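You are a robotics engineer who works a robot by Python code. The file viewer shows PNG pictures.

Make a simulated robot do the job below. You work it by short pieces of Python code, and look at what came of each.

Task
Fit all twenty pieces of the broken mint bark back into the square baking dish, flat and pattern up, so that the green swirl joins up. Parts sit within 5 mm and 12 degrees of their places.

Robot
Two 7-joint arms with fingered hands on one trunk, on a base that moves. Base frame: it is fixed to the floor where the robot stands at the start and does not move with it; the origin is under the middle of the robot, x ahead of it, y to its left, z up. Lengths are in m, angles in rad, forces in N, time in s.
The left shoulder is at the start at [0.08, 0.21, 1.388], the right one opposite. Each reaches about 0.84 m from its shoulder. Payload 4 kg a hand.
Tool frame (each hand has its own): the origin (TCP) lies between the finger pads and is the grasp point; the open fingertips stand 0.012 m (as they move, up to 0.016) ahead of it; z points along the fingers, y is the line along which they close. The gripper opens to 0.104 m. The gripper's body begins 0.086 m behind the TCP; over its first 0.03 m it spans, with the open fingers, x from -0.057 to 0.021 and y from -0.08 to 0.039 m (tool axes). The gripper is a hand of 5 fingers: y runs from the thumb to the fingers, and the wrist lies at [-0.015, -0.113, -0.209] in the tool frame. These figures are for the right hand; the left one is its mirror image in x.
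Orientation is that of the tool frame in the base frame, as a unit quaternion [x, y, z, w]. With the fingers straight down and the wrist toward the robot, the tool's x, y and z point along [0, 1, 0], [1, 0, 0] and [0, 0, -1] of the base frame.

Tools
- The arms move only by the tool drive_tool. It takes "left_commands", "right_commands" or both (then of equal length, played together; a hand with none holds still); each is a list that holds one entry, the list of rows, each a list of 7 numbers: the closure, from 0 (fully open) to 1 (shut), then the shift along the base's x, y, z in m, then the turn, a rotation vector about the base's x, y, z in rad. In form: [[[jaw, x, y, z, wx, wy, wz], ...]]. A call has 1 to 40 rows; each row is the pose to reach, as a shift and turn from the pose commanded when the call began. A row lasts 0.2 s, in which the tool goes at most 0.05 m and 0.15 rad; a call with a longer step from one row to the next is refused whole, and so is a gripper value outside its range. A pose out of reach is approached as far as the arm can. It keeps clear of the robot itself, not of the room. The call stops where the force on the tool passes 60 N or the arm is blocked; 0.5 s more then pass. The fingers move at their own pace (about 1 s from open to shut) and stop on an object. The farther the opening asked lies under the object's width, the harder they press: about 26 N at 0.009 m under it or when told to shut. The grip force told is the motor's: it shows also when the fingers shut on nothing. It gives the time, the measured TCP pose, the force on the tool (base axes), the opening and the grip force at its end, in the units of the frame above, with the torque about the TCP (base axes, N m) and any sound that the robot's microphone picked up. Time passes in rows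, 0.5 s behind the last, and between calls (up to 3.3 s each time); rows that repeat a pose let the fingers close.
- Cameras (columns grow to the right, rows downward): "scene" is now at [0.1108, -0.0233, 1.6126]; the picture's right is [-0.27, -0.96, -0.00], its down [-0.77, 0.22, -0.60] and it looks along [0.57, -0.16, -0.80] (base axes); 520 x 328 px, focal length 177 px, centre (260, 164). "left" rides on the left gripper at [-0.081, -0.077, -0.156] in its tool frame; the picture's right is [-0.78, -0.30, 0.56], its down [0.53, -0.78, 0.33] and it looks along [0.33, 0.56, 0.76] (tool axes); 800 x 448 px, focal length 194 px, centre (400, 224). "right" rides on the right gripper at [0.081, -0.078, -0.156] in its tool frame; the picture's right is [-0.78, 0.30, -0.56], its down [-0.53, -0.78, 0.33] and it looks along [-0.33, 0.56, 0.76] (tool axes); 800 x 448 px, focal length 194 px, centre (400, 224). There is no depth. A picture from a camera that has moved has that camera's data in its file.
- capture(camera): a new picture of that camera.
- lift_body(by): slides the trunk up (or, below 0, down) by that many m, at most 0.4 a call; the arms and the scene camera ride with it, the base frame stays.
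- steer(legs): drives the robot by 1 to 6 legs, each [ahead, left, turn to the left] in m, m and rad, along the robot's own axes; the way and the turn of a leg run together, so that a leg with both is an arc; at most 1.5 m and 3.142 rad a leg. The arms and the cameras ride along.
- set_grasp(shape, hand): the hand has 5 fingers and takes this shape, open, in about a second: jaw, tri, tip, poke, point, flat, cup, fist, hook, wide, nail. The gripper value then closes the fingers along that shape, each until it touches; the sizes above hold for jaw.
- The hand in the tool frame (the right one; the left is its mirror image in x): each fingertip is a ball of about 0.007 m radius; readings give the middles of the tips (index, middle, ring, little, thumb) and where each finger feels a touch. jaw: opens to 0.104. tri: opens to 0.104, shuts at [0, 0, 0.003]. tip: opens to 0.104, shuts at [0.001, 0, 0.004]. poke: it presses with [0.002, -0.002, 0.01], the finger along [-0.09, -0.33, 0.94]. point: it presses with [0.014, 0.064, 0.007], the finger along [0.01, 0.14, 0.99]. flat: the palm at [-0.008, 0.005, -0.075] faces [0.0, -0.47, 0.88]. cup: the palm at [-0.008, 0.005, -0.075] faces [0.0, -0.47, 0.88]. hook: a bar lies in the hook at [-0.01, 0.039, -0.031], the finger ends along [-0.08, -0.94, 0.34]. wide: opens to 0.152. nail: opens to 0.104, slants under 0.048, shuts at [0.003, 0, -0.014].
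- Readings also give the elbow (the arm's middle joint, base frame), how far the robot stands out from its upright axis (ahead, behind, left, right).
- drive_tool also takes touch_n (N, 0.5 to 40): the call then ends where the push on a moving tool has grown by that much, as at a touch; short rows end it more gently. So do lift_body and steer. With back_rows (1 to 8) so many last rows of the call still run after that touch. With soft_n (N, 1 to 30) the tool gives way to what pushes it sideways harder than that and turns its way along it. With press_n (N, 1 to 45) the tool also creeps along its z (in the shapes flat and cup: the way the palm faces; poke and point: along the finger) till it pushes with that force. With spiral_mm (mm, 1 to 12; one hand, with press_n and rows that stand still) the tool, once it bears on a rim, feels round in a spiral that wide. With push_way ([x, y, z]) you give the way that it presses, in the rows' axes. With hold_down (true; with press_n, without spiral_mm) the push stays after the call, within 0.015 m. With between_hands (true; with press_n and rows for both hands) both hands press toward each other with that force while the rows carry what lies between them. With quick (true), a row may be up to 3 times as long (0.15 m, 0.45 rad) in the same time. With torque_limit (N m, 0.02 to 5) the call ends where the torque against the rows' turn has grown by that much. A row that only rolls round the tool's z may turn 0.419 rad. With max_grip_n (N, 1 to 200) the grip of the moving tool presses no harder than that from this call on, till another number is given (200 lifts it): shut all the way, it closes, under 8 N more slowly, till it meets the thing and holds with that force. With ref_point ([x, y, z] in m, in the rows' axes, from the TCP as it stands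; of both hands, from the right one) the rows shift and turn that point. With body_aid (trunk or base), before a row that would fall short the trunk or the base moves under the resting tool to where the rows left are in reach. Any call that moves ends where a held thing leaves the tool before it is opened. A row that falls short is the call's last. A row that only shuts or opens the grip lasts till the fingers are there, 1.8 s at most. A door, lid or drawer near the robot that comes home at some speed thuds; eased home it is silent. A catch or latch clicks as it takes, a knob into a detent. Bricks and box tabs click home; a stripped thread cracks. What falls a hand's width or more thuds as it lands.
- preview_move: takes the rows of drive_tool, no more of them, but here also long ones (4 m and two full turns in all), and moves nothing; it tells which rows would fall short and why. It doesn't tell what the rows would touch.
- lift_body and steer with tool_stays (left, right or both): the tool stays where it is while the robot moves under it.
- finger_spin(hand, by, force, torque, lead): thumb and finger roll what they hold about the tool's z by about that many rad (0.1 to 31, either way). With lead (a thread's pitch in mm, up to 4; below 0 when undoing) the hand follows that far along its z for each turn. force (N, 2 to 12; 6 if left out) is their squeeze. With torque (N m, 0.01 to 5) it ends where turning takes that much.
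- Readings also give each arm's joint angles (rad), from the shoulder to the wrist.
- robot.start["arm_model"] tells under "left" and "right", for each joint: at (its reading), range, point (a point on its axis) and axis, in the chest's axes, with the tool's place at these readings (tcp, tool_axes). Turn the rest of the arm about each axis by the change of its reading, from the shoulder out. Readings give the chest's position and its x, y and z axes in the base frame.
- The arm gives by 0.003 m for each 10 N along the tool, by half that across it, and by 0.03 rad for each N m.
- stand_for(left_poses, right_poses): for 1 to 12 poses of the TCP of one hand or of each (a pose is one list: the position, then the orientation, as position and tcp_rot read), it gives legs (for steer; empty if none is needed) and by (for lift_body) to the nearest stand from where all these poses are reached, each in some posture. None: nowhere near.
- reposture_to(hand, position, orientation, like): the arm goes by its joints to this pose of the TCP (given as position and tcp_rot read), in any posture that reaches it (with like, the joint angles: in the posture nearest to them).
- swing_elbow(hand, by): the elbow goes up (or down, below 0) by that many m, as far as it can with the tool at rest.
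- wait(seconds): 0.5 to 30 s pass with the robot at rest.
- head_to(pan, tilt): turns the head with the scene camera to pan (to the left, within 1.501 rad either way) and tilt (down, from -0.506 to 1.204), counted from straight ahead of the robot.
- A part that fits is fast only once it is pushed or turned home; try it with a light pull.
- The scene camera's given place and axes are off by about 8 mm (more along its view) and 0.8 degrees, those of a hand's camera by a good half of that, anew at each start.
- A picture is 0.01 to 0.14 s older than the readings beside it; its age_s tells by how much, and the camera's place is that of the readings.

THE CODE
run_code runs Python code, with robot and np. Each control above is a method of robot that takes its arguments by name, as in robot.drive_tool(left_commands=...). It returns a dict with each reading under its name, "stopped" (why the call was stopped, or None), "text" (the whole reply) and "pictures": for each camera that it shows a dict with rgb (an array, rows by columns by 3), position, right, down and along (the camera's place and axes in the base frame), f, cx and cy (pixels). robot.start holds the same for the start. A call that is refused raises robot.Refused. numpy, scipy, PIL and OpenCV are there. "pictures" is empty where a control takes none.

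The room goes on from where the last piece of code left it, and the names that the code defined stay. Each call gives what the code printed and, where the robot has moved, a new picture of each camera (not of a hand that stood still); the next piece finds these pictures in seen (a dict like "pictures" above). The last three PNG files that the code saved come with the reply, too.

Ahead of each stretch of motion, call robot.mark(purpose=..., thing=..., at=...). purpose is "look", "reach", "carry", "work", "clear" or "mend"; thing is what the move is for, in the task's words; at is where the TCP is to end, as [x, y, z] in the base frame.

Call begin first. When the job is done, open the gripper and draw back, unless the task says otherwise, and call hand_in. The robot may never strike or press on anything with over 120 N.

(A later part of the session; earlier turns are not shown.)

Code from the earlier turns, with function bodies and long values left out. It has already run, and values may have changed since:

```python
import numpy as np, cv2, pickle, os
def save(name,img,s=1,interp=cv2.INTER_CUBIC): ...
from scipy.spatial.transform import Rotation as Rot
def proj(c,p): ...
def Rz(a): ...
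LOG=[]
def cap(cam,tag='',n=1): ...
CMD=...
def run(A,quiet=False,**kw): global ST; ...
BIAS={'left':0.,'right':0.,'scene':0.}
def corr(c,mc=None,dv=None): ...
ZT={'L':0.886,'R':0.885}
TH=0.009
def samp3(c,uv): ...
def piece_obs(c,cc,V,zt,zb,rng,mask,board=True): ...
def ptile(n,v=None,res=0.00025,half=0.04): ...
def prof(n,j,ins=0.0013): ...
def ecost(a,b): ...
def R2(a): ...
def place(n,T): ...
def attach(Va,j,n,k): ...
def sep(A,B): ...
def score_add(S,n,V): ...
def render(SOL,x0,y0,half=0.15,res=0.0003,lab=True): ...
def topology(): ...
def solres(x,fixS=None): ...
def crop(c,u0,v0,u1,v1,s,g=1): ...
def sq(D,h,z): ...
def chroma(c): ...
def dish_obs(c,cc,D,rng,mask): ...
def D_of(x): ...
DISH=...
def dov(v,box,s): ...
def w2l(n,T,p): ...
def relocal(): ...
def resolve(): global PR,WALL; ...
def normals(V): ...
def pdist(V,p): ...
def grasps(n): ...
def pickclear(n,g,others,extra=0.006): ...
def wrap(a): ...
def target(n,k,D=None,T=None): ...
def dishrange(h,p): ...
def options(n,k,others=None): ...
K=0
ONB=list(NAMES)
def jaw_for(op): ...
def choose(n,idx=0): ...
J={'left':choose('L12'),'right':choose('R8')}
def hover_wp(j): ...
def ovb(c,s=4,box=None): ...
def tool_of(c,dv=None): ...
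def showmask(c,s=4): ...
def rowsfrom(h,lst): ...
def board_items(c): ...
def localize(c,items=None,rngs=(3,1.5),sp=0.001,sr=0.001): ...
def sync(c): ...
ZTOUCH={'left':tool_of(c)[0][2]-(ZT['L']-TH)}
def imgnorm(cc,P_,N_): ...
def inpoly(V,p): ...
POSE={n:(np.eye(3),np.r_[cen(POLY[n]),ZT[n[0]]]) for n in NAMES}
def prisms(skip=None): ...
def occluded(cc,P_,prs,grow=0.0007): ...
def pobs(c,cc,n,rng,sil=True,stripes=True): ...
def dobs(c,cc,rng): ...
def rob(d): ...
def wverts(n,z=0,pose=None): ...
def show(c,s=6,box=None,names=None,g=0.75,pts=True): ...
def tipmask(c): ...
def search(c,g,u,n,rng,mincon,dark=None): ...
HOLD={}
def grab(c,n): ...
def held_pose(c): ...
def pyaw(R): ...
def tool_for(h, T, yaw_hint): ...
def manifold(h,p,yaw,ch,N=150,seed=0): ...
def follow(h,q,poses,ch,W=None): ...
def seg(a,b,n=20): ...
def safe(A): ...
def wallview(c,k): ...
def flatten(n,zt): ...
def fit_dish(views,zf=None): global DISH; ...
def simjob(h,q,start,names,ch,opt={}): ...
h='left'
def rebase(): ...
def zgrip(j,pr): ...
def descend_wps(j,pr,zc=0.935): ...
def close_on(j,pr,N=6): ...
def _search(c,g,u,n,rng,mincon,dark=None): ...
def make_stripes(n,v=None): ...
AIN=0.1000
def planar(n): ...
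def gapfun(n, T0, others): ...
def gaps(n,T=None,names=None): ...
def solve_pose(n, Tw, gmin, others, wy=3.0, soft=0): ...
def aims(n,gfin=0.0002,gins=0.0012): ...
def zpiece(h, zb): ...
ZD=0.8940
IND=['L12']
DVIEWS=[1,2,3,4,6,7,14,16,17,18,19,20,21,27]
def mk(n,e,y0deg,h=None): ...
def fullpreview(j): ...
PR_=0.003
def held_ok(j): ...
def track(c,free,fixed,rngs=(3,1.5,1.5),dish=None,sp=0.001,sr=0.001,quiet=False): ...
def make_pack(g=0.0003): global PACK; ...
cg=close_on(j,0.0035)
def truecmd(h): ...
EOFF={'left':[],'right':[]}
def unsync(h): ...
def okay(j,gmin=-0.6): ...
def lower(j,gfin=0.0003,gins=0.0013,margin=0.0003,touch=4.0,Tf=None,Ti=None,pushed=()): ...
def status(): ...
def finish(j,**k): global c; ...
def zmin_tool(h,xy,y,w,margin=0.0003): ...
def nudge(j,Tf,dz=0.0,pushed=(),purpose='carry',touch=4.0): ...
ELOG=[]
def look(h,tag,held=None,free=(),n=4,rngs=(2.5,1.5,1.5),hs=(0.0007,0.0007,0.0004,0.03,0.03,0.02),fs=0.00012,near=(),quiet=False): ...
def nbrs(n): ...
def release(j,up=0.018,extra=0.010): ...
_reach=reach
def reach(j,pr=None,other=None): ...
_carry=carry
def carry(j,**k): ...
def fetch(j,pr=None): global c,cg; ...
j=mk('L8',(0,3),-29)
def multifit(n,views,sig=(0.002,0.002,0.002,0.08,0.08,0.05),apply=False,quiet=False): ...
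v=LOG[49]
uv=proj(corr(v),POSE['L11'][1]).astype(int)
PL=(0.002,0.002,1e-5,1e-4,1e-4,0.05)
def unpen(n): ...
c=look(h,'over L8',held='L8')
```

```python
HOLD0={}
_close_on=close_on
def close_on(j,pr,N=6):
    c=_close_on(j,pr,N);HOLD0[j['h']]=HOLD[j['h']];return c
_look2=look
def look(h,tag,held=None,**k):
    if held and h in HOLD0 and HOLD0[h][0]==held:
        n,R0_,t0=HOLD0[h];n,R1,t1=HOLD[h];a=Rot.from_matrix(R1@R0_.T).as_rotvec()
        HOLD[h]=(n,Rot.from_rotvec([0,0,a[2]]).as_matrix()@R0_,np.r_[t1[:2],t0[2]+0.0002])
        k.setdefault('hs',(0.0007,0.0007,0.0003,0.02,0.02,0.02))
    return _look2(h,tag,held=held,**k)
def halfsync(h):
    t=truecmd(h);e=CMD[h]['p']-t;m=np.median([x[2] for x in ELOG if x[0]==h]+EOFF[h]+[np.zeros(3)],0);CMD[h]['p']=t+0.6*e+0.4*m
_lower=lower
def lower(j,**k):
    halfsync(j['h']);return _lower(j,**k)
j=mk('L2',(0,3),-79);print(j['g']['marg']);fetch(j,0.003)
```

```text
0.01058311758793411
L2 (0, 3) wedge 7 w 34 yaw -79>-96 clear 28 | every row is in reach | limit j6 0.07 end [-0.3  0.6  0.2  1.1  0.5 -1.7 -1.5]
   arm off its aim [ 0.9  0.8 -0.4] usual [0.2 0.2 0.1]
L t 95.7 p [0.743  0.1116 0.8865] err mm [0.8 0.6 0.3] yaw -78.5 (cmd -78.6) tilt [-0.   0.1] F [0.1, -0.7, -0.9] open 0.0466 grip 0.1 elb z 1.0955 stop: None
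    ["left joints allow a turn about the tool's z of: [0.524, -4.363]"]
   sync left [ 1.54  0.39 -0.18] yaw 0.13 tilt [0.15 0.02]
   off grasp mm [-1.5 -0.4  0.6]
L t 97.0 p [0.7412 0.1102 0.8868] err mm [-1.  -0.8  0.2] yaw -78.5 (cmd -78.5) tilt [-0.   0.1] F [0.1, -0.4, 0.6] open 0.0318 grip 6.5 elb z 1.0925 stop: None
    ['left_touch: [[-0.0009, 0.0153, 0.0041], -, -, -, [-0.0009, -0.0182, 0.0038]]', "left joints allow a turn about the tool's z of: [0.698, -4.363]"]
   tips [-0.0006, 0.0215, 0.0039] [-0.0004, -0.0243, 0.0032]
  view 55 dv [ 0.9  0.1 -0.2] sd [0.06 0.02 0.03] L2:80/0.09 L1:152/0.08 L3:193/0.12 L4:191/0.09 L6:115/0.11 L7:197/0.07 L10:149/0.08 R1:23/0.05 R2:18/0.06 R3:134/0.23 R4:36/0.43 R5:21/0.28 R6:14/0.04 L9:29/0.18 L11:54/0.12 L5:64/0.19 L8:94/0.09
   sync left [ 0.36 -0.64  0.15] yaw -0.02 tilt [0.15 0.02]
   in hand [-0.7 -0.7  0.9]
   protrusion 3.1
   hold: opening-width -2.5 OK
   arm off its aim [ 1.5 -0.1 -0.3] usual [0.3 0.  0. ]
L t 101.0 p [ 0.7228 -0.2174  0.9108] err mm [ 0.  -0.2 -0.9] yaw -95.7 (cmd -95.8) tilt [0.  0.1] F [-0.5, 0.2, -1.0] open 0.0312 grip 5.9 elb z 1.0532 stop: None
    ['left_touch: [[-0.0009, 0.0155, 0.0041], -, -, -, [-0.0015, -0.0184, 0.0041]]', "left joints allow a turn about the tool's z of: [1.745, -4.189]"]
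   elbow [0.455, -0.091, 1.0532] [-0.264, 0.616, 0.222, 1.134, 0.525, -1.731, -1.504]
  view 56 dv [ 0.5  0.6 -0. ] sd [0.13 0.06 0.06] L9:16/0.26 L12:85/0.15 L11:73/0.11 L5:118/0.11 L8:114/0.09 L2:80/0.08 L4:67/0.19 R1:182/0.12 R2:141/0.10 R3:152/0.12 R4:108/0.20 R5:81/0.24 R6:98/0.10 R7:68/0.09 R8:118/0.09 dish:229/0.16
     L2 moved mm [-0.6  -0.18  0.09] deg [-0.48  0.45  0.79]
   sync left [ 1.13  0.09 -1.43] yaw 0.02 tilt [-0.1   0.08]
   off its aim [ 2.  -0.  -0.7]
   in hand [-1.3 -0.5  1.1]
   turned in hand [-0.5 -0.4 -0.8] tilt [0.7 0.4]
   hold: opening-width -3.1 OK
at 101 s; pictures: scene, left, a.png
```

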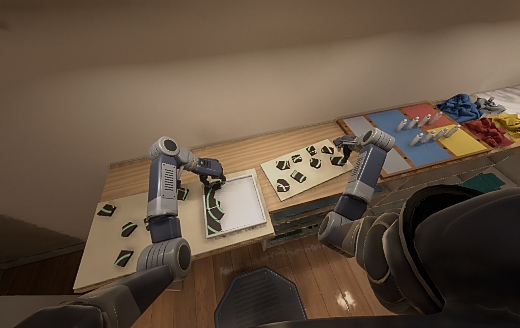

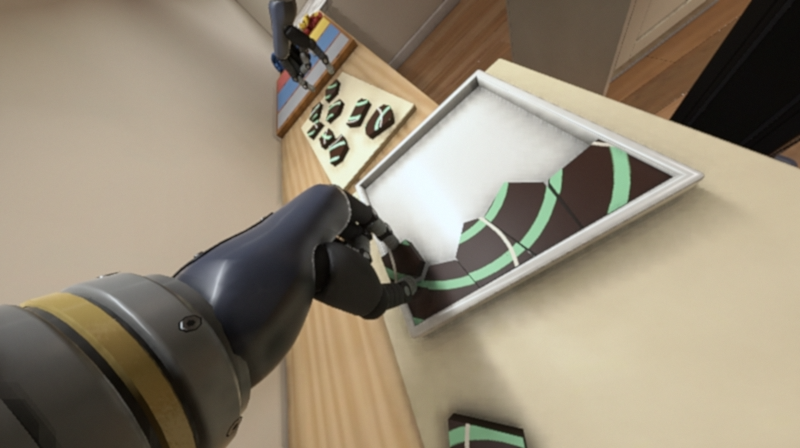

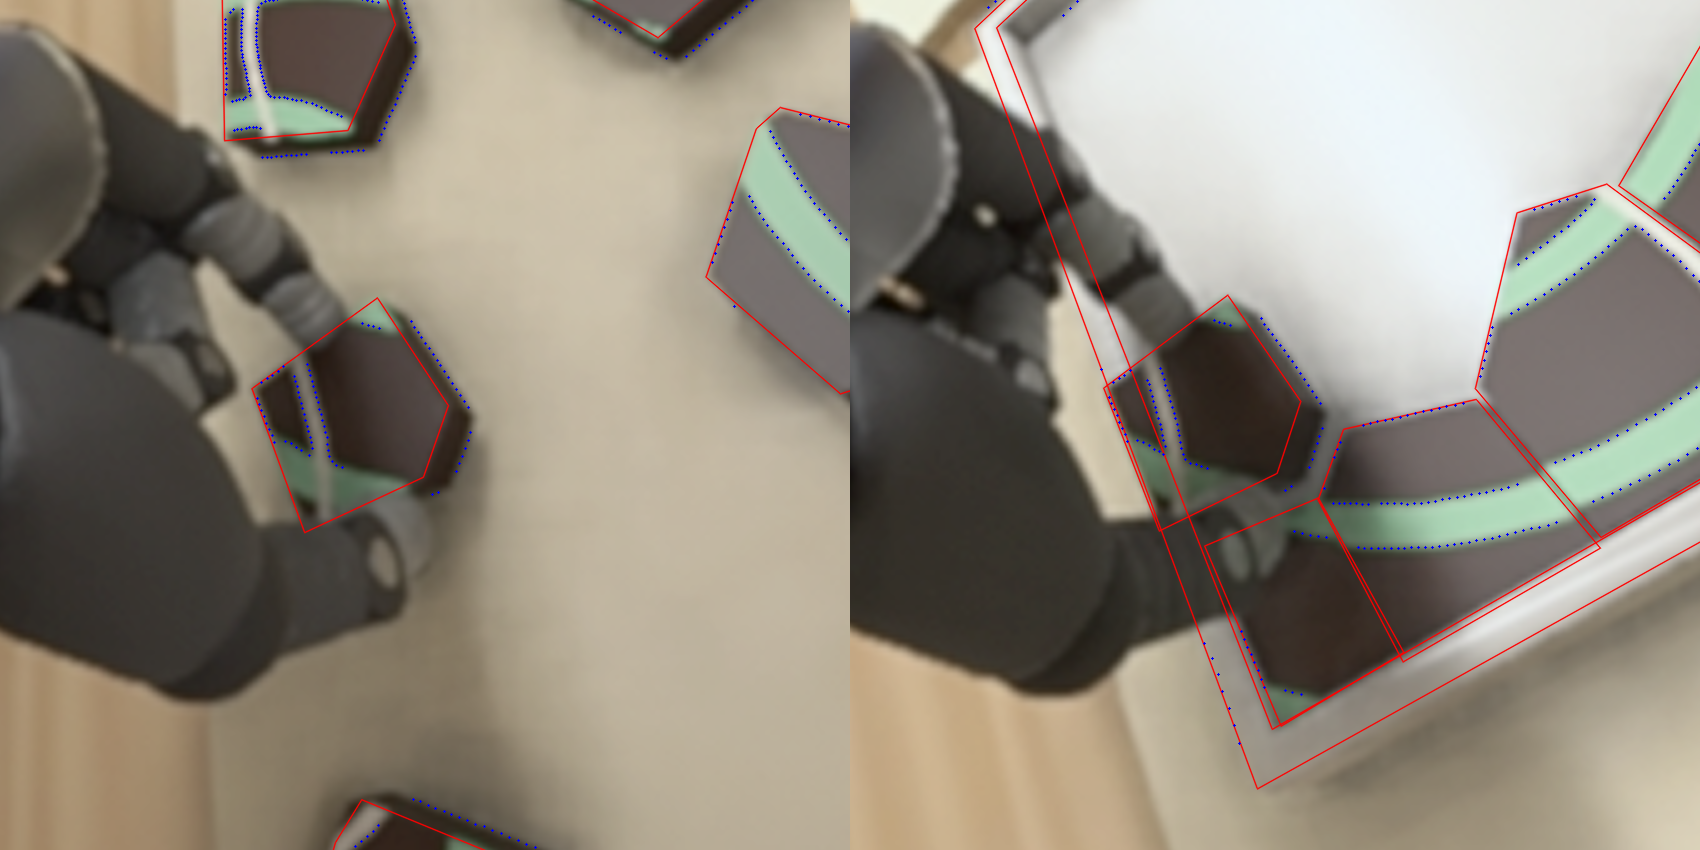

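```python
EY={'left':[(0.155,[.3,-.36,1.39]),(0.13,[.3,-.4,.3]),(-0.51,[-.3,.5,.5]),(-0.04,[-.3,-1.5,.6]),(-0.04,[.9,-.6,0]),(-0.04,[.9,.8,-.4]),(-1.37,[1.5,-.1,-.3]),(-1.67,[2,0,-.7])],'right':[]}
EY['left']=[(y,np.array(e)*1e-3) for y,e in EY['left']]
def emodel(h,yaw):
    B=lambda y:np.c_[np.eye(3),Rz(y)[:,:2]]
    if not EY[h]:return np.zeros(3)
    A_=np.vstack([B(y) for y,e in EY[h]]);b=np.concatenate([e for y,e in EY[h]])
    return B(yaw)@np.linalg.solve(A_.T@A_+0.5*np.eye(5),A_.T@b)
def halfsync(h):
    t=truecmd(h);e=CMD[h]['p']-t;m=emodel(h,CMD[h]['yaw']);CMD[h]['p']=t+0.6*e+0.4*m
def unsync(h,yaw):
    t=truecmd(h);EY[h].append((CMD[h]['yaw'],CMD[h]['p']-t));CMD[h]['p']=t+emodel(h,yaw)
def reach(j,pr=None,other=None):
    unsync(j['h'],j['y0']);return _reach(j,pr,other)
def carry(j,**k):
    unsync(j['h'],j['y1']);c=_carry(j,**k);h=j['h'];EY[h].append((CMD[h]['yaw'],ELOG[-1][2]));return c
print(emodel('left',-1.67),emodel('left',0),aims('L2',0.0001,0.0013),PACK['L2'])
finish(j,gfin=0.0001,gins=0.0013)
```

```text
[ 1.41600941e-03 -1.87152248e-05  1.63529412e-04] [ 0.00032661 -0.00026059  0.00016353] (array([ 0.72202054, -0.21659487, -0.30253904]), array([ 0.72319537, -0.21462165, -0.30667342]), np.float64(1.3), np.float64(0.09999999820237171)) [ 0.72309971 -0.21525663 -0.30678871]
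   clear in 1.30 fin 0.10 correction [-0.4 -0.2] -0.8 deg slide [1.2 2. ] z 0.9048 depth under tops 2.0
L t 102.5 p [ 0.7246 -0.2147  0.9059] err mm [0.2 0.6 1.1] yaw -96.7 (cmd -96.8) tilt [-0.2  0.4] F [0.0, -0.8, -0.9] open 0.0309 grip 5.9 elb z 1.0531 stop: None
    ['left_touch: [[-0.0011, 0.0159, 0.0038], -, -, -, [-0.0011, -0.0181, 0.004]]', "left joints allow a turn about the tool's z of: [1.571, -4.189]"]
  view 57 dv [ 1.1  0.3 -0.8] sd [0.13 0.06 0.06] L9:12/0.29 L12:86/0.13 L11:71/0.10 L5:121/0.12 L8:114/0.10 L2:72/0.09 L4:63/0.19 R1:178/0.11 R2:137/0.08 R3:148/0.12 R4:112/0.21 R5:71/0.35 R6:97/0.10 R7:70/0.10 R8:115/0.09 dish:232/0.17
     L2 moved mm [-0.07 -0.07  0.15] deg [-0.71  0.24  0.28]
   sync left [-0.06 -0.52  0.11] yaw 0.21 tilt [-0.17  0.16]
   off its aim [ 1.8 -0.8 -1. ]
   in hand [-1.4 -0.4  1. ]
   turned in hand [-0.7 -0.2 -0.3] tilt [0.6 0.5]
   gaps {'w0': [0.2, 0.4], 'L9': [0.6, 1.2], 'L11': [0.8, 1.1]} bottom 0.8922
   check: gap 0.2 tilt 0.8 bottom 0.8925 OK
L t 104.3 p [ 0.7209 -0.2156  0.9234] err mm [-3.5  0.2  0.5] yaw -96.7 (cmd -96.6) tilt [-0.1  0.3] F [0.7, 0.7, -0.2] open 0.0433 grip 0.1 elb z 1.0543 stop: None
    ["left joints allow a turn about the tool's z of: [1.745, -4.363]"]
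  view 58 dv [ 1.3 -0.4  0.7] sd [0.15 0.07 0.07] L2:79/0.11 L9:12/0.05 L12:86/0.09 L11:69/0.08 L5:118/0.11 L8:114/0.08 L4:89/0.18 R1:180/0.11 R2:140/0.08 R3:148/0.13 R4:107/0.15 R5:89/0.22 R6:96/0.11 R7:69/0.09 R8:121/0.06 dish:243/0.19
     L2 moved mm [-0.41 -1.31 -0.  ] deg [ 0.  -0.   0.7]
   sync left [-0.84 -0.45  0.39] yaw 0.02 tilt [-0.03  0.19]
   off its aim [ 0.4 -0.9 -0.8]
   gaps {'w0': [0.4, 0.9], 'L9': [1.9, 3.0], 'L11': [1.4, 1.9]}
   in dish: L9(-0.4,0.2,1) L12(-0.2,-0.2,-0) L11(1.2,0.8,-0) L5(1.3,-0.6,0) L8(1.2,0.2,1) L2(-0.2,-0.7,1)
at 104 s; pictures: scene, left, a.png
```

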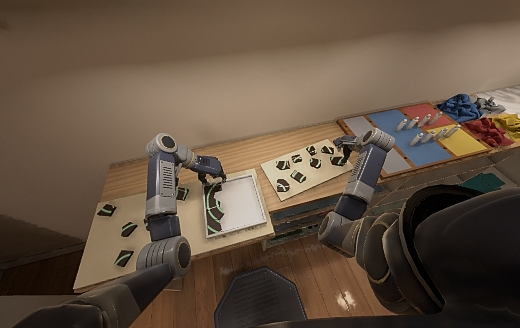

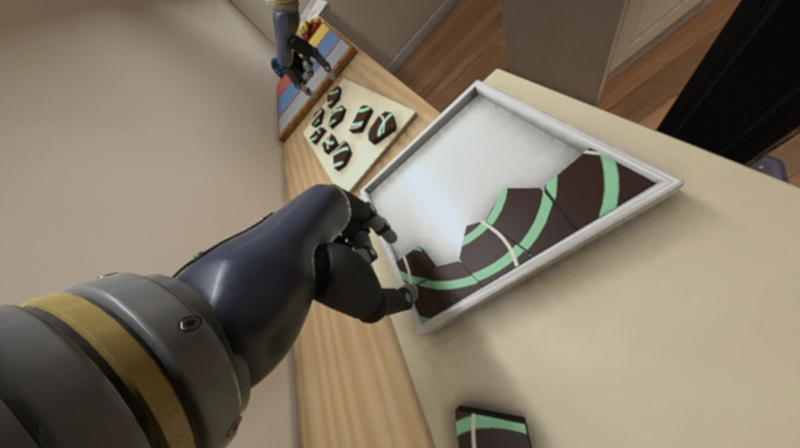

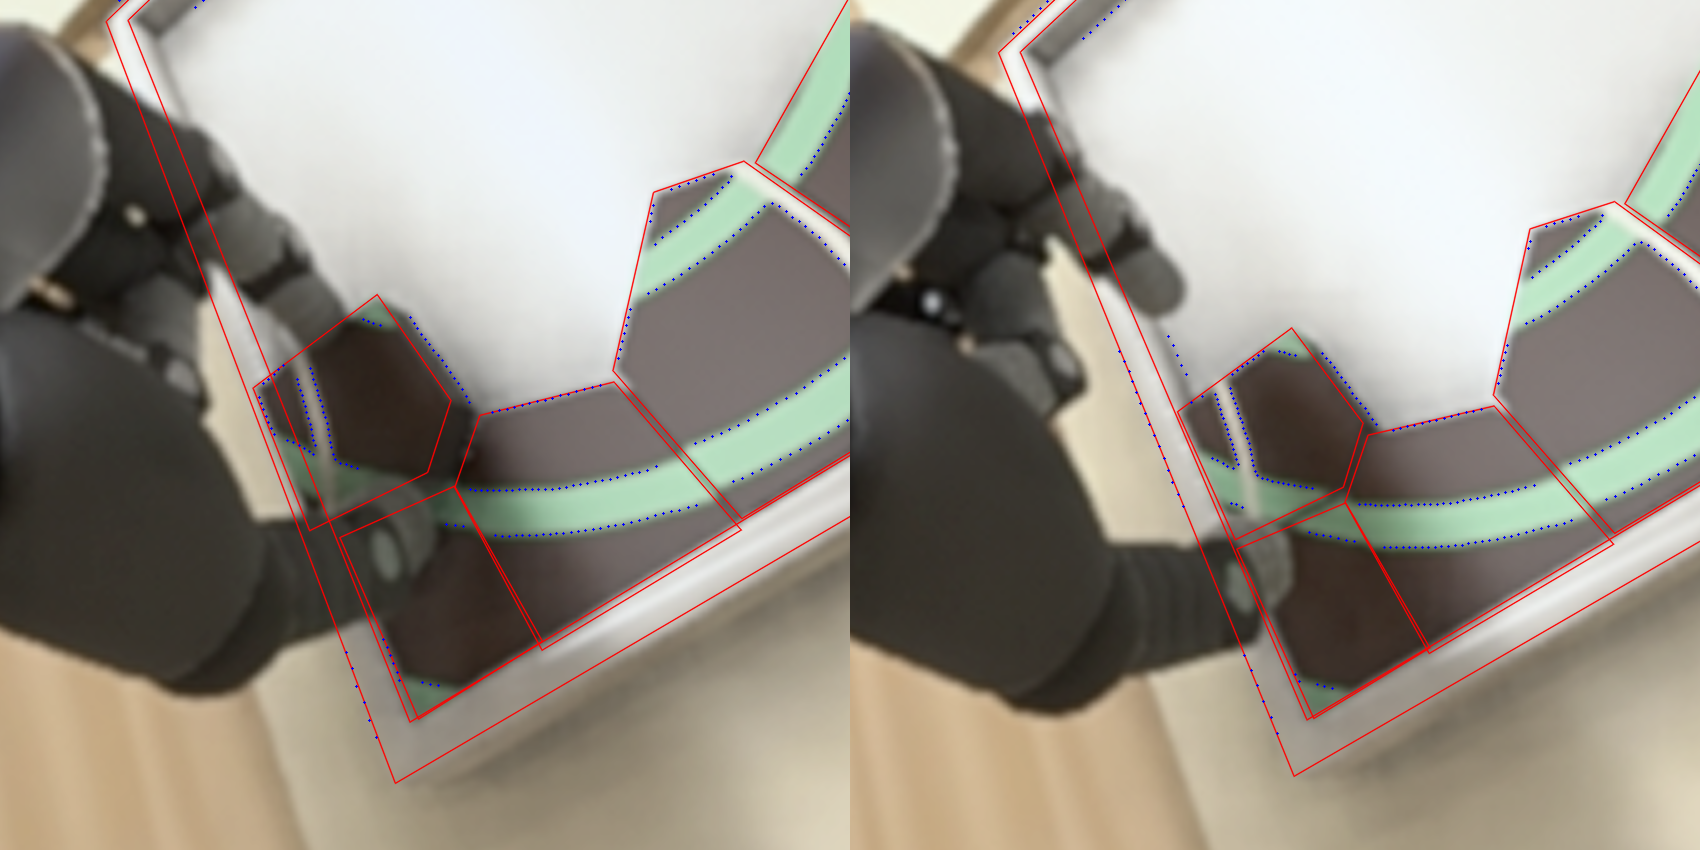

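```python
jl=mk('L1',(1,4),60);fullpreview(jl);fullpreview(mk('L1',(0,3),-26));fullpreview(mk('L1',(0,3),154))
reach(jl)
h='right';j=J[h]=mk('R8',(0,3),-21);fullpreview(j)
c=cap(h,'hov R8',3);track(c,{},ONB+IND);sync(c)
zs=list(np.linspace(CMD[h]['p'][2],0.889,7)[1:])+list(np.arange(0.888,0.8785,-0.001))
robot.mark(purpose='reach',thing='corner piece of mint bark (R8)',at=[*map(float,j['xy']),0.886])
j['jaw']=jaw_for(j['g']['w']+0.010)
r=run({h:np.array([[*j['xy'],z,j['y0'],j['jaw']] for z in zs])},touch_n=1.5);print(r['right_fingertips'])
c=cap(h,'touch R8',3);track(c,{},ONB+IND);sync(c);print(tool_of(c)[0][2]-(ZT['R']-TH))
save('a.png',show(c))
```

```text
L1 (1, 4) wedge 15 w 44 yaw 60>-100 clear 70 | every row is in reach | limit j6 0.26 end [-0.4  0.7  0.2  1.   0.5 -1.6 -1.4]
L1 (0, 3) wedge 10 w 40 yaw -26>174 clear 92 | left hand would fall short: row 16, 17 (row 16: joint 3, 4 at its end (1 is at the shoulder); short by 0.048 m and 0.332 rad; the last pose is in reach with the trunk moved by -0.15 m; with body_aid the robot looks for a place fro | limit j6 0.02 end [-0.8  1.4  1.9  0.6 -1.7 -1.7  3. ]
L1 (0, 3) wedge 10 w 40 yaw 154>-6 clear 92 | left hand would fall short: row 7 (row 7: joint 4 at its end (1 is at the shoulder); short by 0.013 m and 0.0 rad; another posture of the arm reaches the last pose; with body_aid the robot looks for a place from which the rows are | limit j4 0.02 end [-0.9  0.4  0.3  1.4 -0.4 -1.2  0.5]
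L t 109.4 p [0.7448 0.2018 0.8851] err mm [ 1.2  2.2 -1.1] yaw 60.0 (cmd 60.3) tilt [-0.2 -0.2] F [-0.5, -0.9, -0.4] open 0.0552 grip 0.1 elb z 1.0387 stop: None
    ["left joints allow a turn about the tool's z of: [2.269, -1.571]"]
R8 (0, 3) wedge 16 w 45 yaw -21>-99 clear 5 | every row is in reach | limit j6 0.02 end [-0.8  0.7  0.5  1.  -0.9 -1.9  2. ]
  view 59 dv [ 0.3  2.1 -0.4] sd [0.11 0.09 0.06] R2:160/0.13 R3:151/0.13 R4:175/0.06 R5:151/0.07 R6:150/0.06 R7:163/0.08 R8:166/0.05
   sync right [-0.73  0.74  1.29] yaw -0.13 tilt [ 0.09 -0.14]
R t 112.7 p [ 0.7094 -0.7602  0.8832] err mm [0. 0. 0.] yaw -20.8 (cmd -20.8) tilt [0.1 0.1] F [-0.3, 0.7, 0.6] open 0.0546 grip 0.1 elb z 1.0268 stop: stopped in row 14 (right hand): the force on the tool changed by as much as was asked; the commanded pose now lies on the row's line, as far along as the tool got
    ["right joints allow a turn about the tool's z of: [2.443, -1.571]", "stopped in row 14 (right hand): the force on the tool changed by as much as was asked; the commanded pose now lies on the row's line, as far along as the tool got"]
[[-0.0008, 0.0338, 0.0037], [-0.0083, -0.0033, -0.0472], [-0.0244, -0.0074, -0.0553], [-0.0363, -0.0081, -0.0617], [-0.0002, -0.035, 0.0036]]
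  view 60 dv [ 0.   0.9 -0.2] sd [0.09 0.08 0.06] R2:74/0.08 R4:175/0.07 R5:150/0.09 R6:158/0.06 R7:168/0.09 R8:123/0.05
   sync right [ 0.34  0.16 -0.13] yaw 0.08 tilt [ 0.02 -0.14]
0.00840971721473982
at 113 s; pictures: scene, right, left, a.png
```

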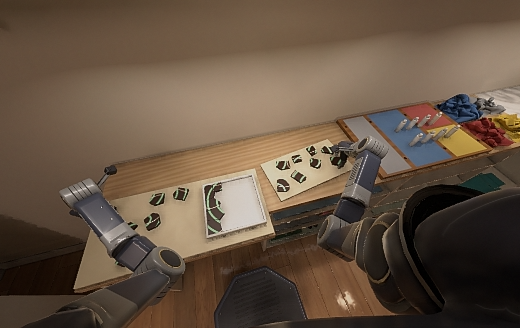

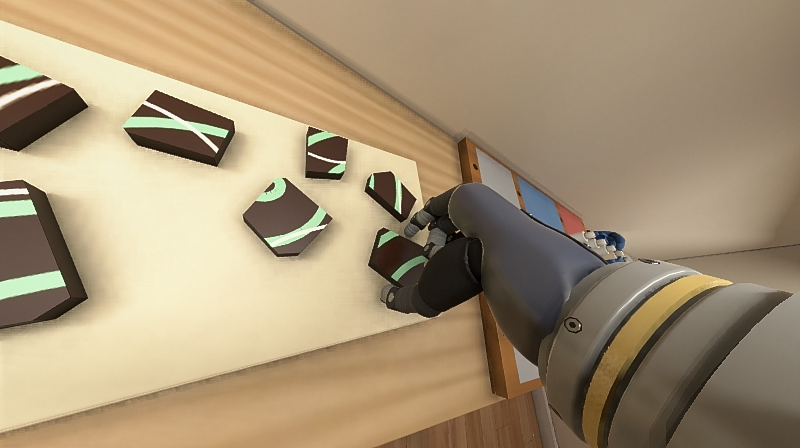

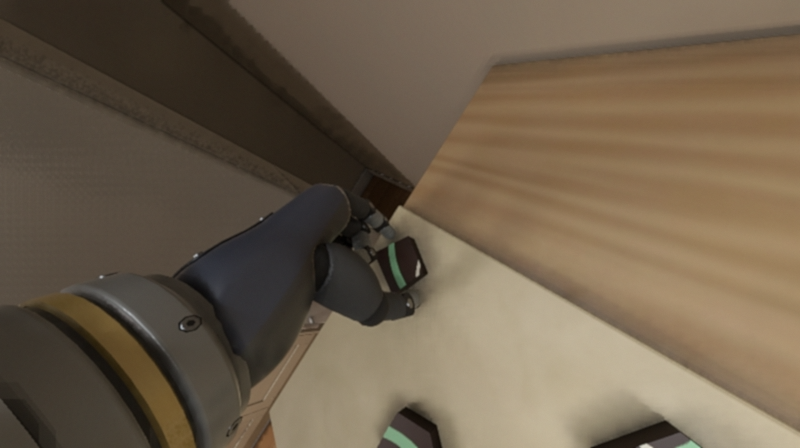

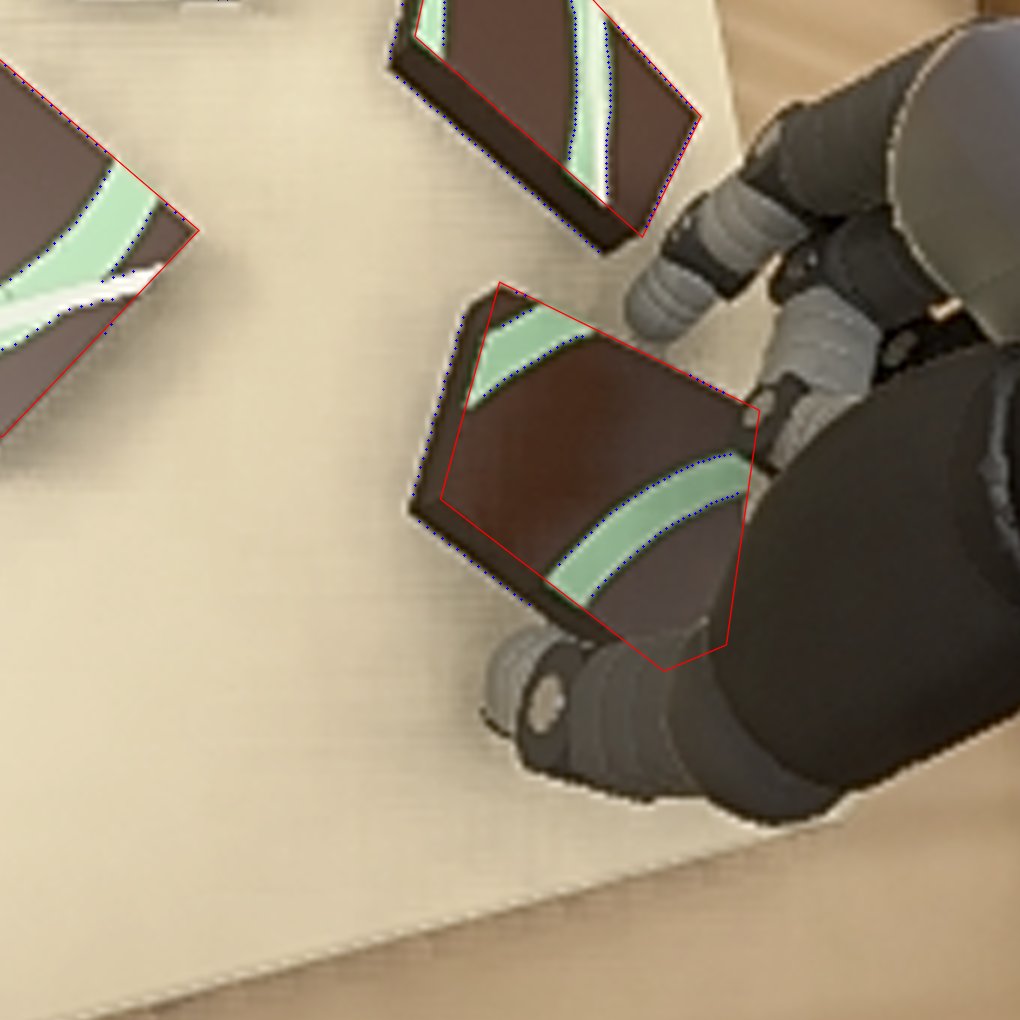

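```python
ZTOUCH['right']=0.0084
cg=close_on(j,0.003);im0=show(cg,5);c=cg
if held_ok(j): c=carry(j);held_ok(j)
save('a.png',np.hstack([im0,show(c,5)]));save('b.png',show(c,2,(0,0,800,448)))
```

```text
sync right [ 0. -0. -0.] yaw 0.00 tilt [ 0.02 -0.14]
   off grasp mm [0.2 0.1 3. ]
R t 113.8 p [ 0.7103 -0.7618  0.8867] err mm [ 0.6 -1.8  0.6] yaw -20.8 (cmd -20.7) tilt [0.1 0.1] F [-0.8, -0.4, -0.2] open 0.0417 grip 5.9 elb z 1.0268 stop: None
    ['right_touch: [[-0.0007, 0.0218, 0.0037], -, -, -, [-0.0008, -0.0223, 0.0033]]', "right joints allow a turn about the tool's z of: [2.443, -1.571]"]
   tips [-0.0005, 0.0275, 0.0044] [-0.0011, -0.0293, 0.003]
  view 62 dv [-0.3  1.5  0.7] sd [0.1  0.09 0.07] R8:118/0.05 R2:78/0.06 R4:175/0.07 R5:151/0.09 R6:156/0.06 R7:167/0.08
     R8 moved mm [ 0.51 -0.41  0.  ] deg [-0.    0.    0.03]
   sync right [-0.11  0.05 -0.6 ] yaw 0.02 tilt [ 0.07 -0.14]
   in hand [-1.   1.1 -0.6]
   protrusion 2.4
   hold: opening-width -2.9 OK
R t 118.1 p [ 0.7102 -0.3397  0.911 ] err mm [0.4 0.4 0.8] yaw -98.8 (cmd -99.1) tilt [-0.2 -0.1] F [0.5, 0.4, -1.7] open 0.0395 grip 5.9 elb z 1.0681 stop: None
    ['right_touch: [[0.0007, 0.0223, 0.0035], -, -, -, [-0.0002, -0.0233, 0.0027]]', "right joints allow a turn about the tool's z of: [1.222, -5.411]"]
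   elbow [0.4402, -0.3411, 1.0681] [-0.716, 0.716, 0.368, 0.995, -0.831, -1.988, 1.977]
  view 63 dv [ 1.3  1.4 -0.5] sd [0.12 0.1  0.11] L12:31/0.07 L5:33/0.07 L8:61/0.16 L2:62/0.08 R8:119/0.06 R1:122/0.11 R2:160/0.08 R3:150/0.11 R4:148/0.10 R5:148/0.12 R6:122/0.10 R7:121/0.12 dish:45/0.47
     R8 moved mm [ 0.5   0.29 -0.01] deg [-0.24 -0.21  0.33]
   sync right [ 2.27  0.45 -0.39] yaw 0.24 tilt [-0.33 -0.1 ]
   off its aim [ 2.4  1.  -1.2]
   in hand [-0.4  0.7 -0.5]
   turned in hand [-0.2  0.2 -0.3] tilt [-0.   0.2]
   hold: opening-width -5.1 OK
at 118 s; pictures: scene, right, a.png, b.png
```

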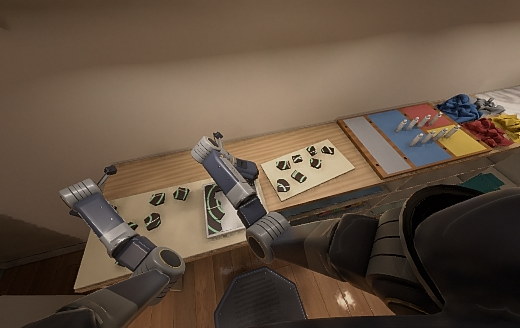

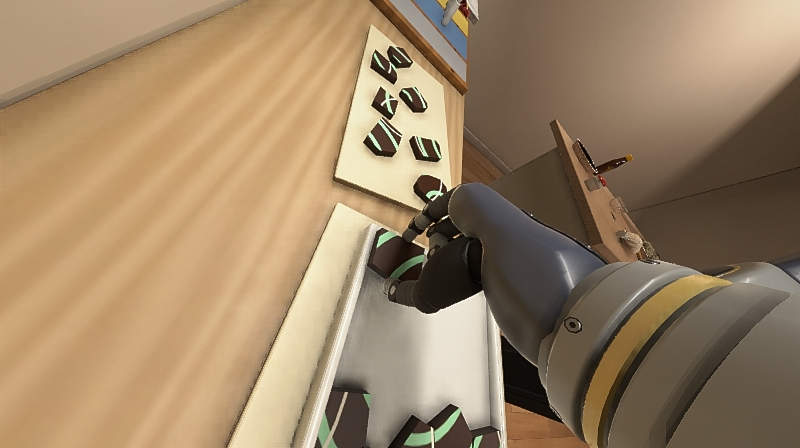

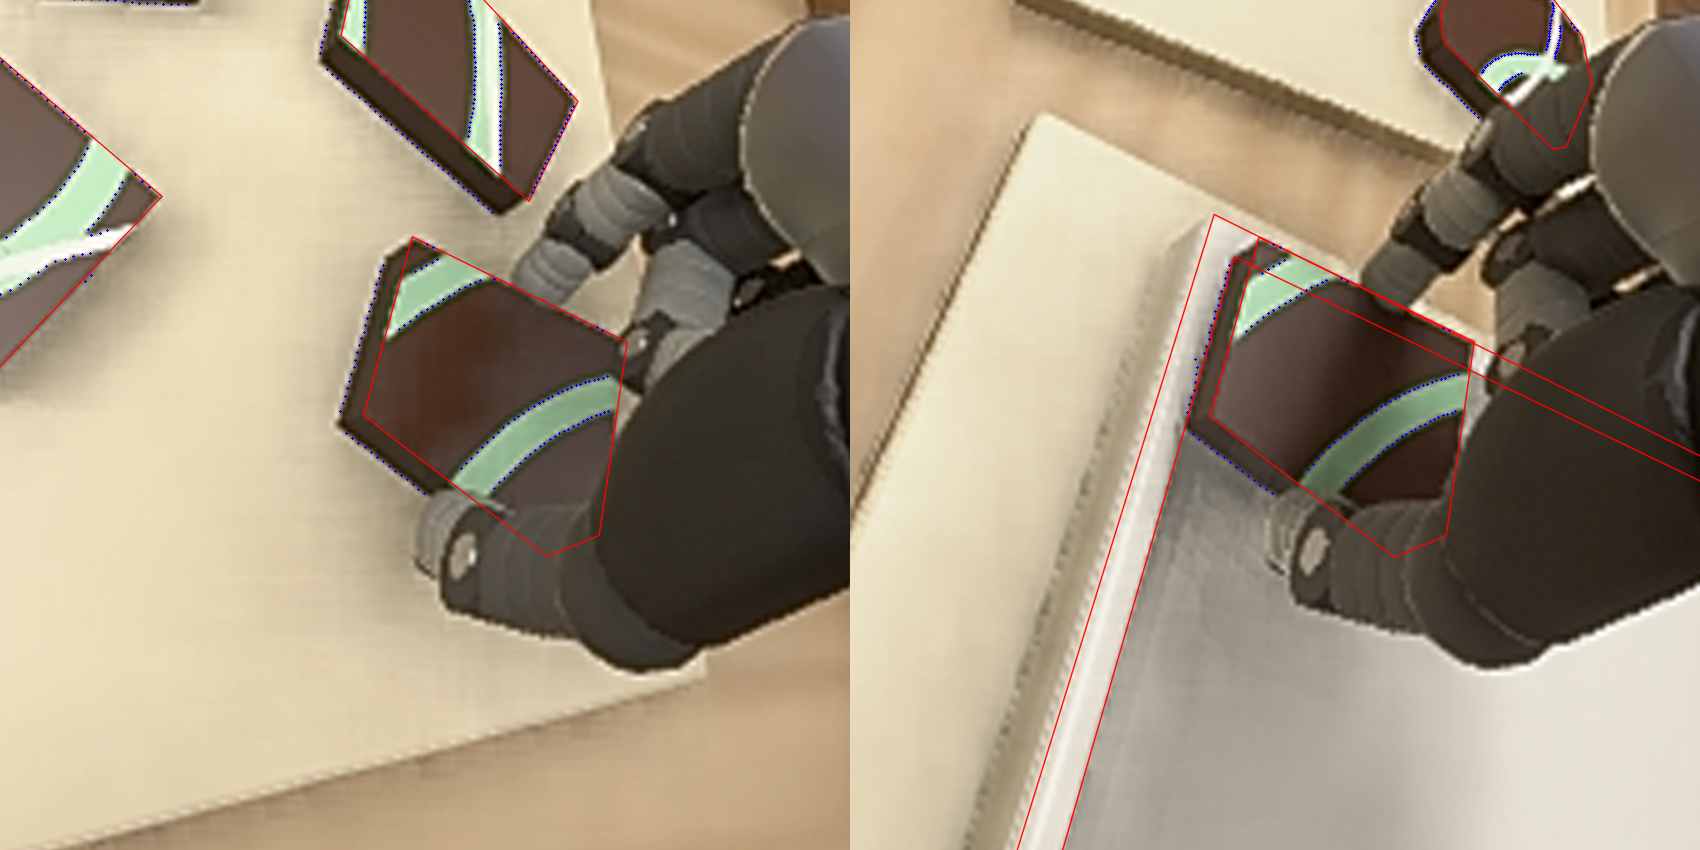

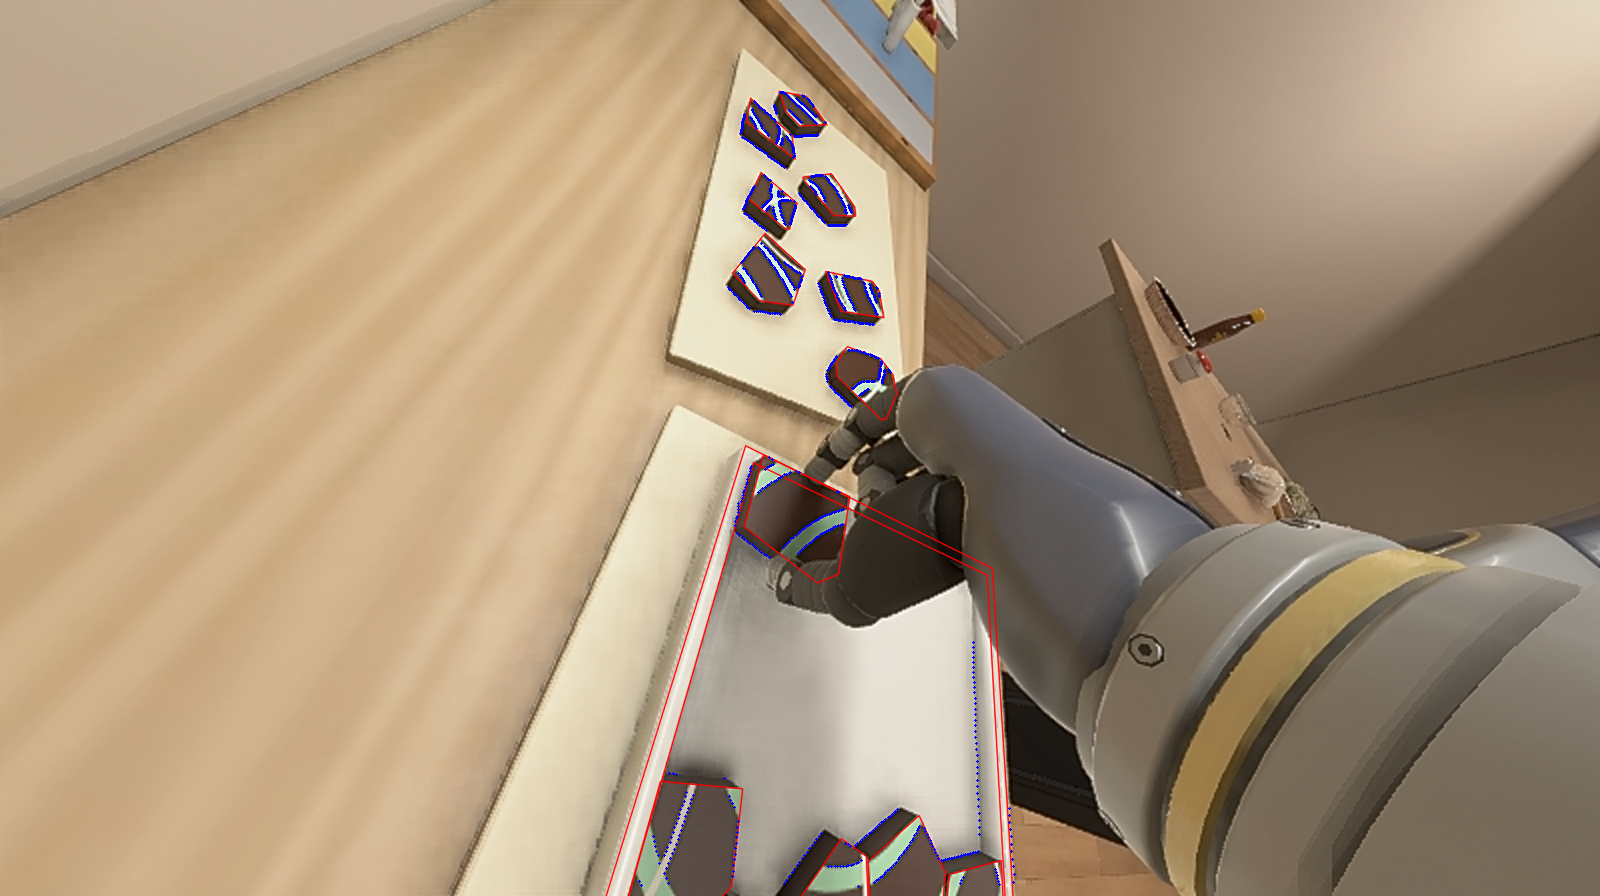

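```python
print(EY['right'],emodel('right',-1.7))
finish(j,gfin=0.0001,gins=0.0013,margin=0.0002)
```

```text
[(np.float64(-0.36079759814061935), array([-0.00011668,  0.00072722, -0.00151546])), (np.float64(-1.725314973339721), array([ 0.00235569,  0.00102306, -0.00123572]))] [ 0.0016413   0.00083981 -0.00110047]
   clear in 1.30 fin 0.10 correction [-2.7 -0.6] -0.6 deg slide [ 1.2 -1.2] z 0.9056 depth under tops -0.5
R t 119.3 p [ 0.7077 -0.3427  0.9069] err mm [-2.6 -1.2  1.3] yaw -99.4 (cmd -99.4) tilt [-0.2 -0.1] F [0.3, 1.6, 0.2] open 0.0395 grip 5.9 elb z 1.0689 stop: None
    ['right_touch: [[0.0002, 0.0216, 0.0038], -, -, -, [-0.0013, -0.0233, 0.0034]]', "right joints allow a turn about the tool's z of: [1.222, -5.411]"]
  view 64 dv [ 0.7  1.8 -0.5] sd [0.12 0.09 0.11] L12:27/0.05 L5:34/0.13 L8:57/0.18 L2:58/0.11 R8:97/0.05 R1:126/0.12 R2:164/0.08 R3:158/0.12 R4:149/0.09 R5:150/0.13 R6:120/0.11 R7:120/0.08 dish:50/0.44
   sync right [-0.56 -0.02 -0.05] yaw 0.04 tilt [-0.4  -0.12]
   off its aim [ 1.8  1.1 -1.1]
   in hand [-0.5  0.5 -0.5]
   turned in hand [-0.  -0.2 -0.2] tilt [0.5 0. ]
   gaps {'w0': [0.7, 0.8], 'w3': [0.2, 0.5]} bottom 0.8944
   check: gap 0.2 tilt 0.5 bottom 0.8947 OK
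R t 121.1 p [ 0.7087 -0.3413  0.9241] err mm [-1.   0.2  0.6] yaw -99.4 (cmd -99.4) tilt [-0.2 -0.2] F [-0.7, 0.3, 0.3] open 0.0547 grip 0.1 elb z 1.0747 stop: None
    ["right joints allow a turn about the tool's z of: [1.222, -5.411]"]
  view 65 dv [ 2.   0.2 -1.8] sd [0.13 0.1  0.11] R8:113/0.04 L12:39/0.07 L5:54/0.09 L8:61/0.13 L2:76/0.11 R1:127/0.12 R2:162/0.09 R3:154/0.11 R4:146/0.10 R5:148/0.12 R6:122/0.09 R7:121/0.09 dish:68/0.34
     R8 moved mm [-0.61  0.7  -0.  ] deg [-0.   -0.   -0.11]
   sync right [ 0.57  0.09 -0.91] yaw 0.06 tilt [-0.34 -0.09]
   off its aim [ 2.1  1.  -2.2]
   gaps {'w0': [1.4, 1.4], 'w3': [0.9, 1.1]}
   in dish: L9(-0.4,0.2,1) L12(-0.3,-0.4,-0) L11(1.2,0.8,-0) L5(1.4,-0.6,0) L8(1.1,0.1,1) L2(-0.3,-0.7,1) R8(-1.0,0.5,0)
at 121 s; pictures: scene, right, a.png
```

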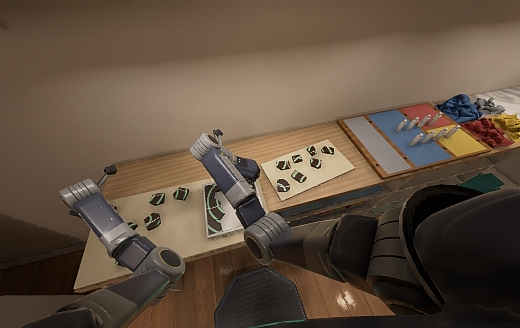

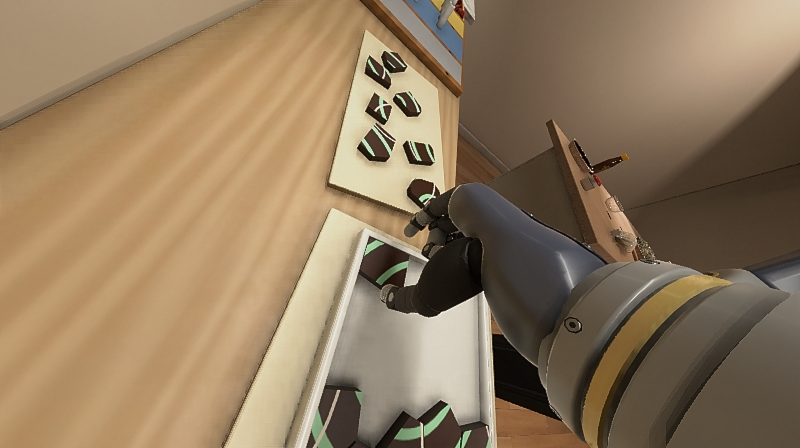

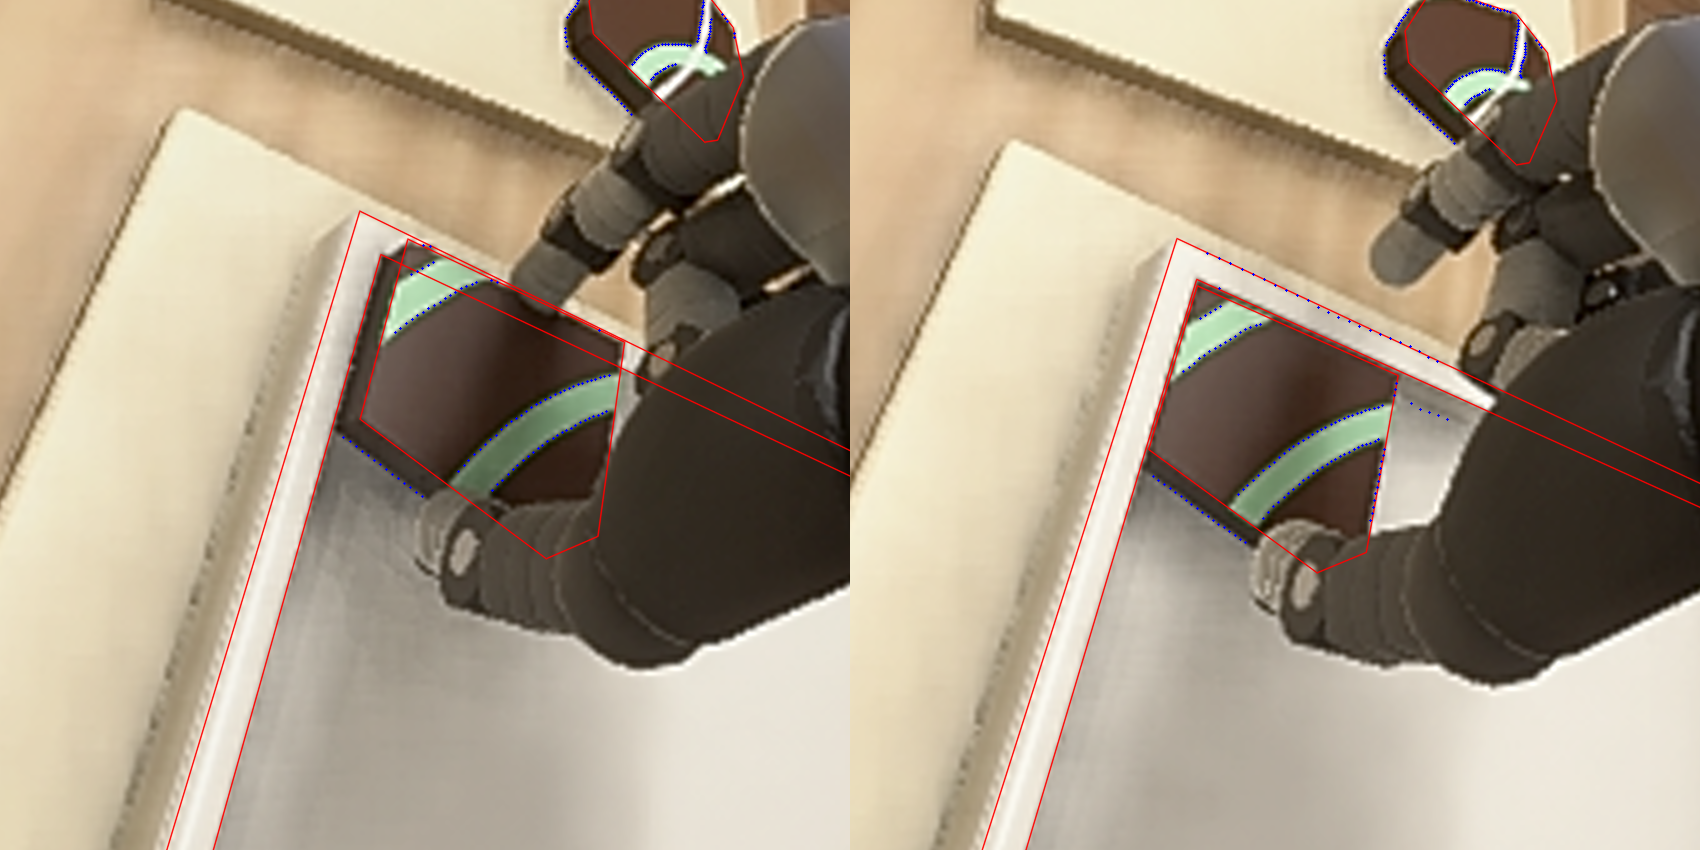

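```python
j=mk('R5',(1,3),-85);fetch(j,0.0034)
```

```text
R5 (1, 3) wedge 8 w 35 yaw -85>85 clear 10 | every row is in reach | limit j6 0.02 end [-0.3 -0.   0.2  1.9  0.7 -1.7 -1.3]
R t 124.8 p [ 0.7968 -0.6795  0.8865] err mm [-2.4 -3.1  0.4] yaw -85.3 (cmd -84.7) tilt [ 0.1 -0.1] F [-0.3, -0.6, 0.6] open 0.0465 grip 0.1 elb z 1.0704 stop: None
    ["right joints allow a turn about the tool's z of: [0.698, -2.618]"]
   sync right [-0.72 -0.93  0.31] yaw -0.43 tilt [-0.03 -0.2 ]
   off grasp mm [0.7 0.9 0.1]
R t 126.1 p [ 0.7966 -0.6763  0.8865] err mm [-2.6  0.1  0. ] yaw -85.3 (cmd -85.2) tilt [ 0.1 -0.1] F [1.3, 0.3, -0.2] open 0.0319 grip 6.0 elb z 1.0709 stop: None
    ['right_touch: [[0.0012, 0.0149, 0.0042], -, -, -, [0.0011, -0.0191, 0.0034]]', "right joints allow a turn about the tool's z of: [0.698, -2.618]"]
   tips [0.0004, 0.0196, 0.0047] [-0.0007, -0.0256, 0.0031]
  view 67 dv [2.1 1.4 0.3] sd [0.09 0.15 0.18] R5:114/0.13 R2:55/0.07 R4:159/0.10 R6:52/0.08 R7:14/0.09
     R5 moved mm [-0.27  1.51  0.  ] deg [-0.    0.    0.42]
   sync right [-0.31  0.97 -0.6 ] yaw -0.03 tilt [ 0.01 -0.14]
   in hand [ 0.6 -0.7 -0.2]
   protrusion 2.8
   hold: opening-width -2.6 OK
R t 131.8 p [ 0.5624 -0.3427  0.9128] err mm [-0.2 -0.1  2.3] yaw 84.2 (cmd 84.0) tilt [-0.2  0.1] F [-0.5, 0.2, -0.3] open 0.0296 grip 6.0 elb z 1.0075 stop: None
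    ['right_touch: [[0.0009, 0.0171, 0.0045], -, -, -, [0.0012, -0.0183, 0.0028]]', "right joints allow a turn about the tool's z of: [2.443, -0.524]"]
   elbow [0.2888, -0.4664, 1.0075] [-0.208, 0.003, 0.175, 1.89, 0.653, -1.747, -1.265]
  view 68 dv [ 0.2 -0.3 -0.9] sd [0.16 0.12 0.12] L12:91/0.08 L5:4/0.04 L8:84/0.08 R8:4/0.02 R5:94/0.06 L1:67/0.12 L3:136/0.19 L4:76/0.10 L6:74/0.07 L7:142/0.11 L10:114/0.07 R1:116/0.09 dish:35/0.40
     R5 moved mm [-0.47  1.26 -0.08] deg [-0.29  0.11  0.02]
   sync right [-0.39 -0.44  1.06] yaw 0.24 tilt [-0.17  0.09]
   off its aim [-0.  -1.3 -0.5]
   in hand [1.2 0.5 0. ]
   turned in hand [ 0.3  0.1 -0. ] tilt [0.3 0.3]
   hold: opening-width -4.9 OK
at 132 s; pictures: scene, right, a.png
```

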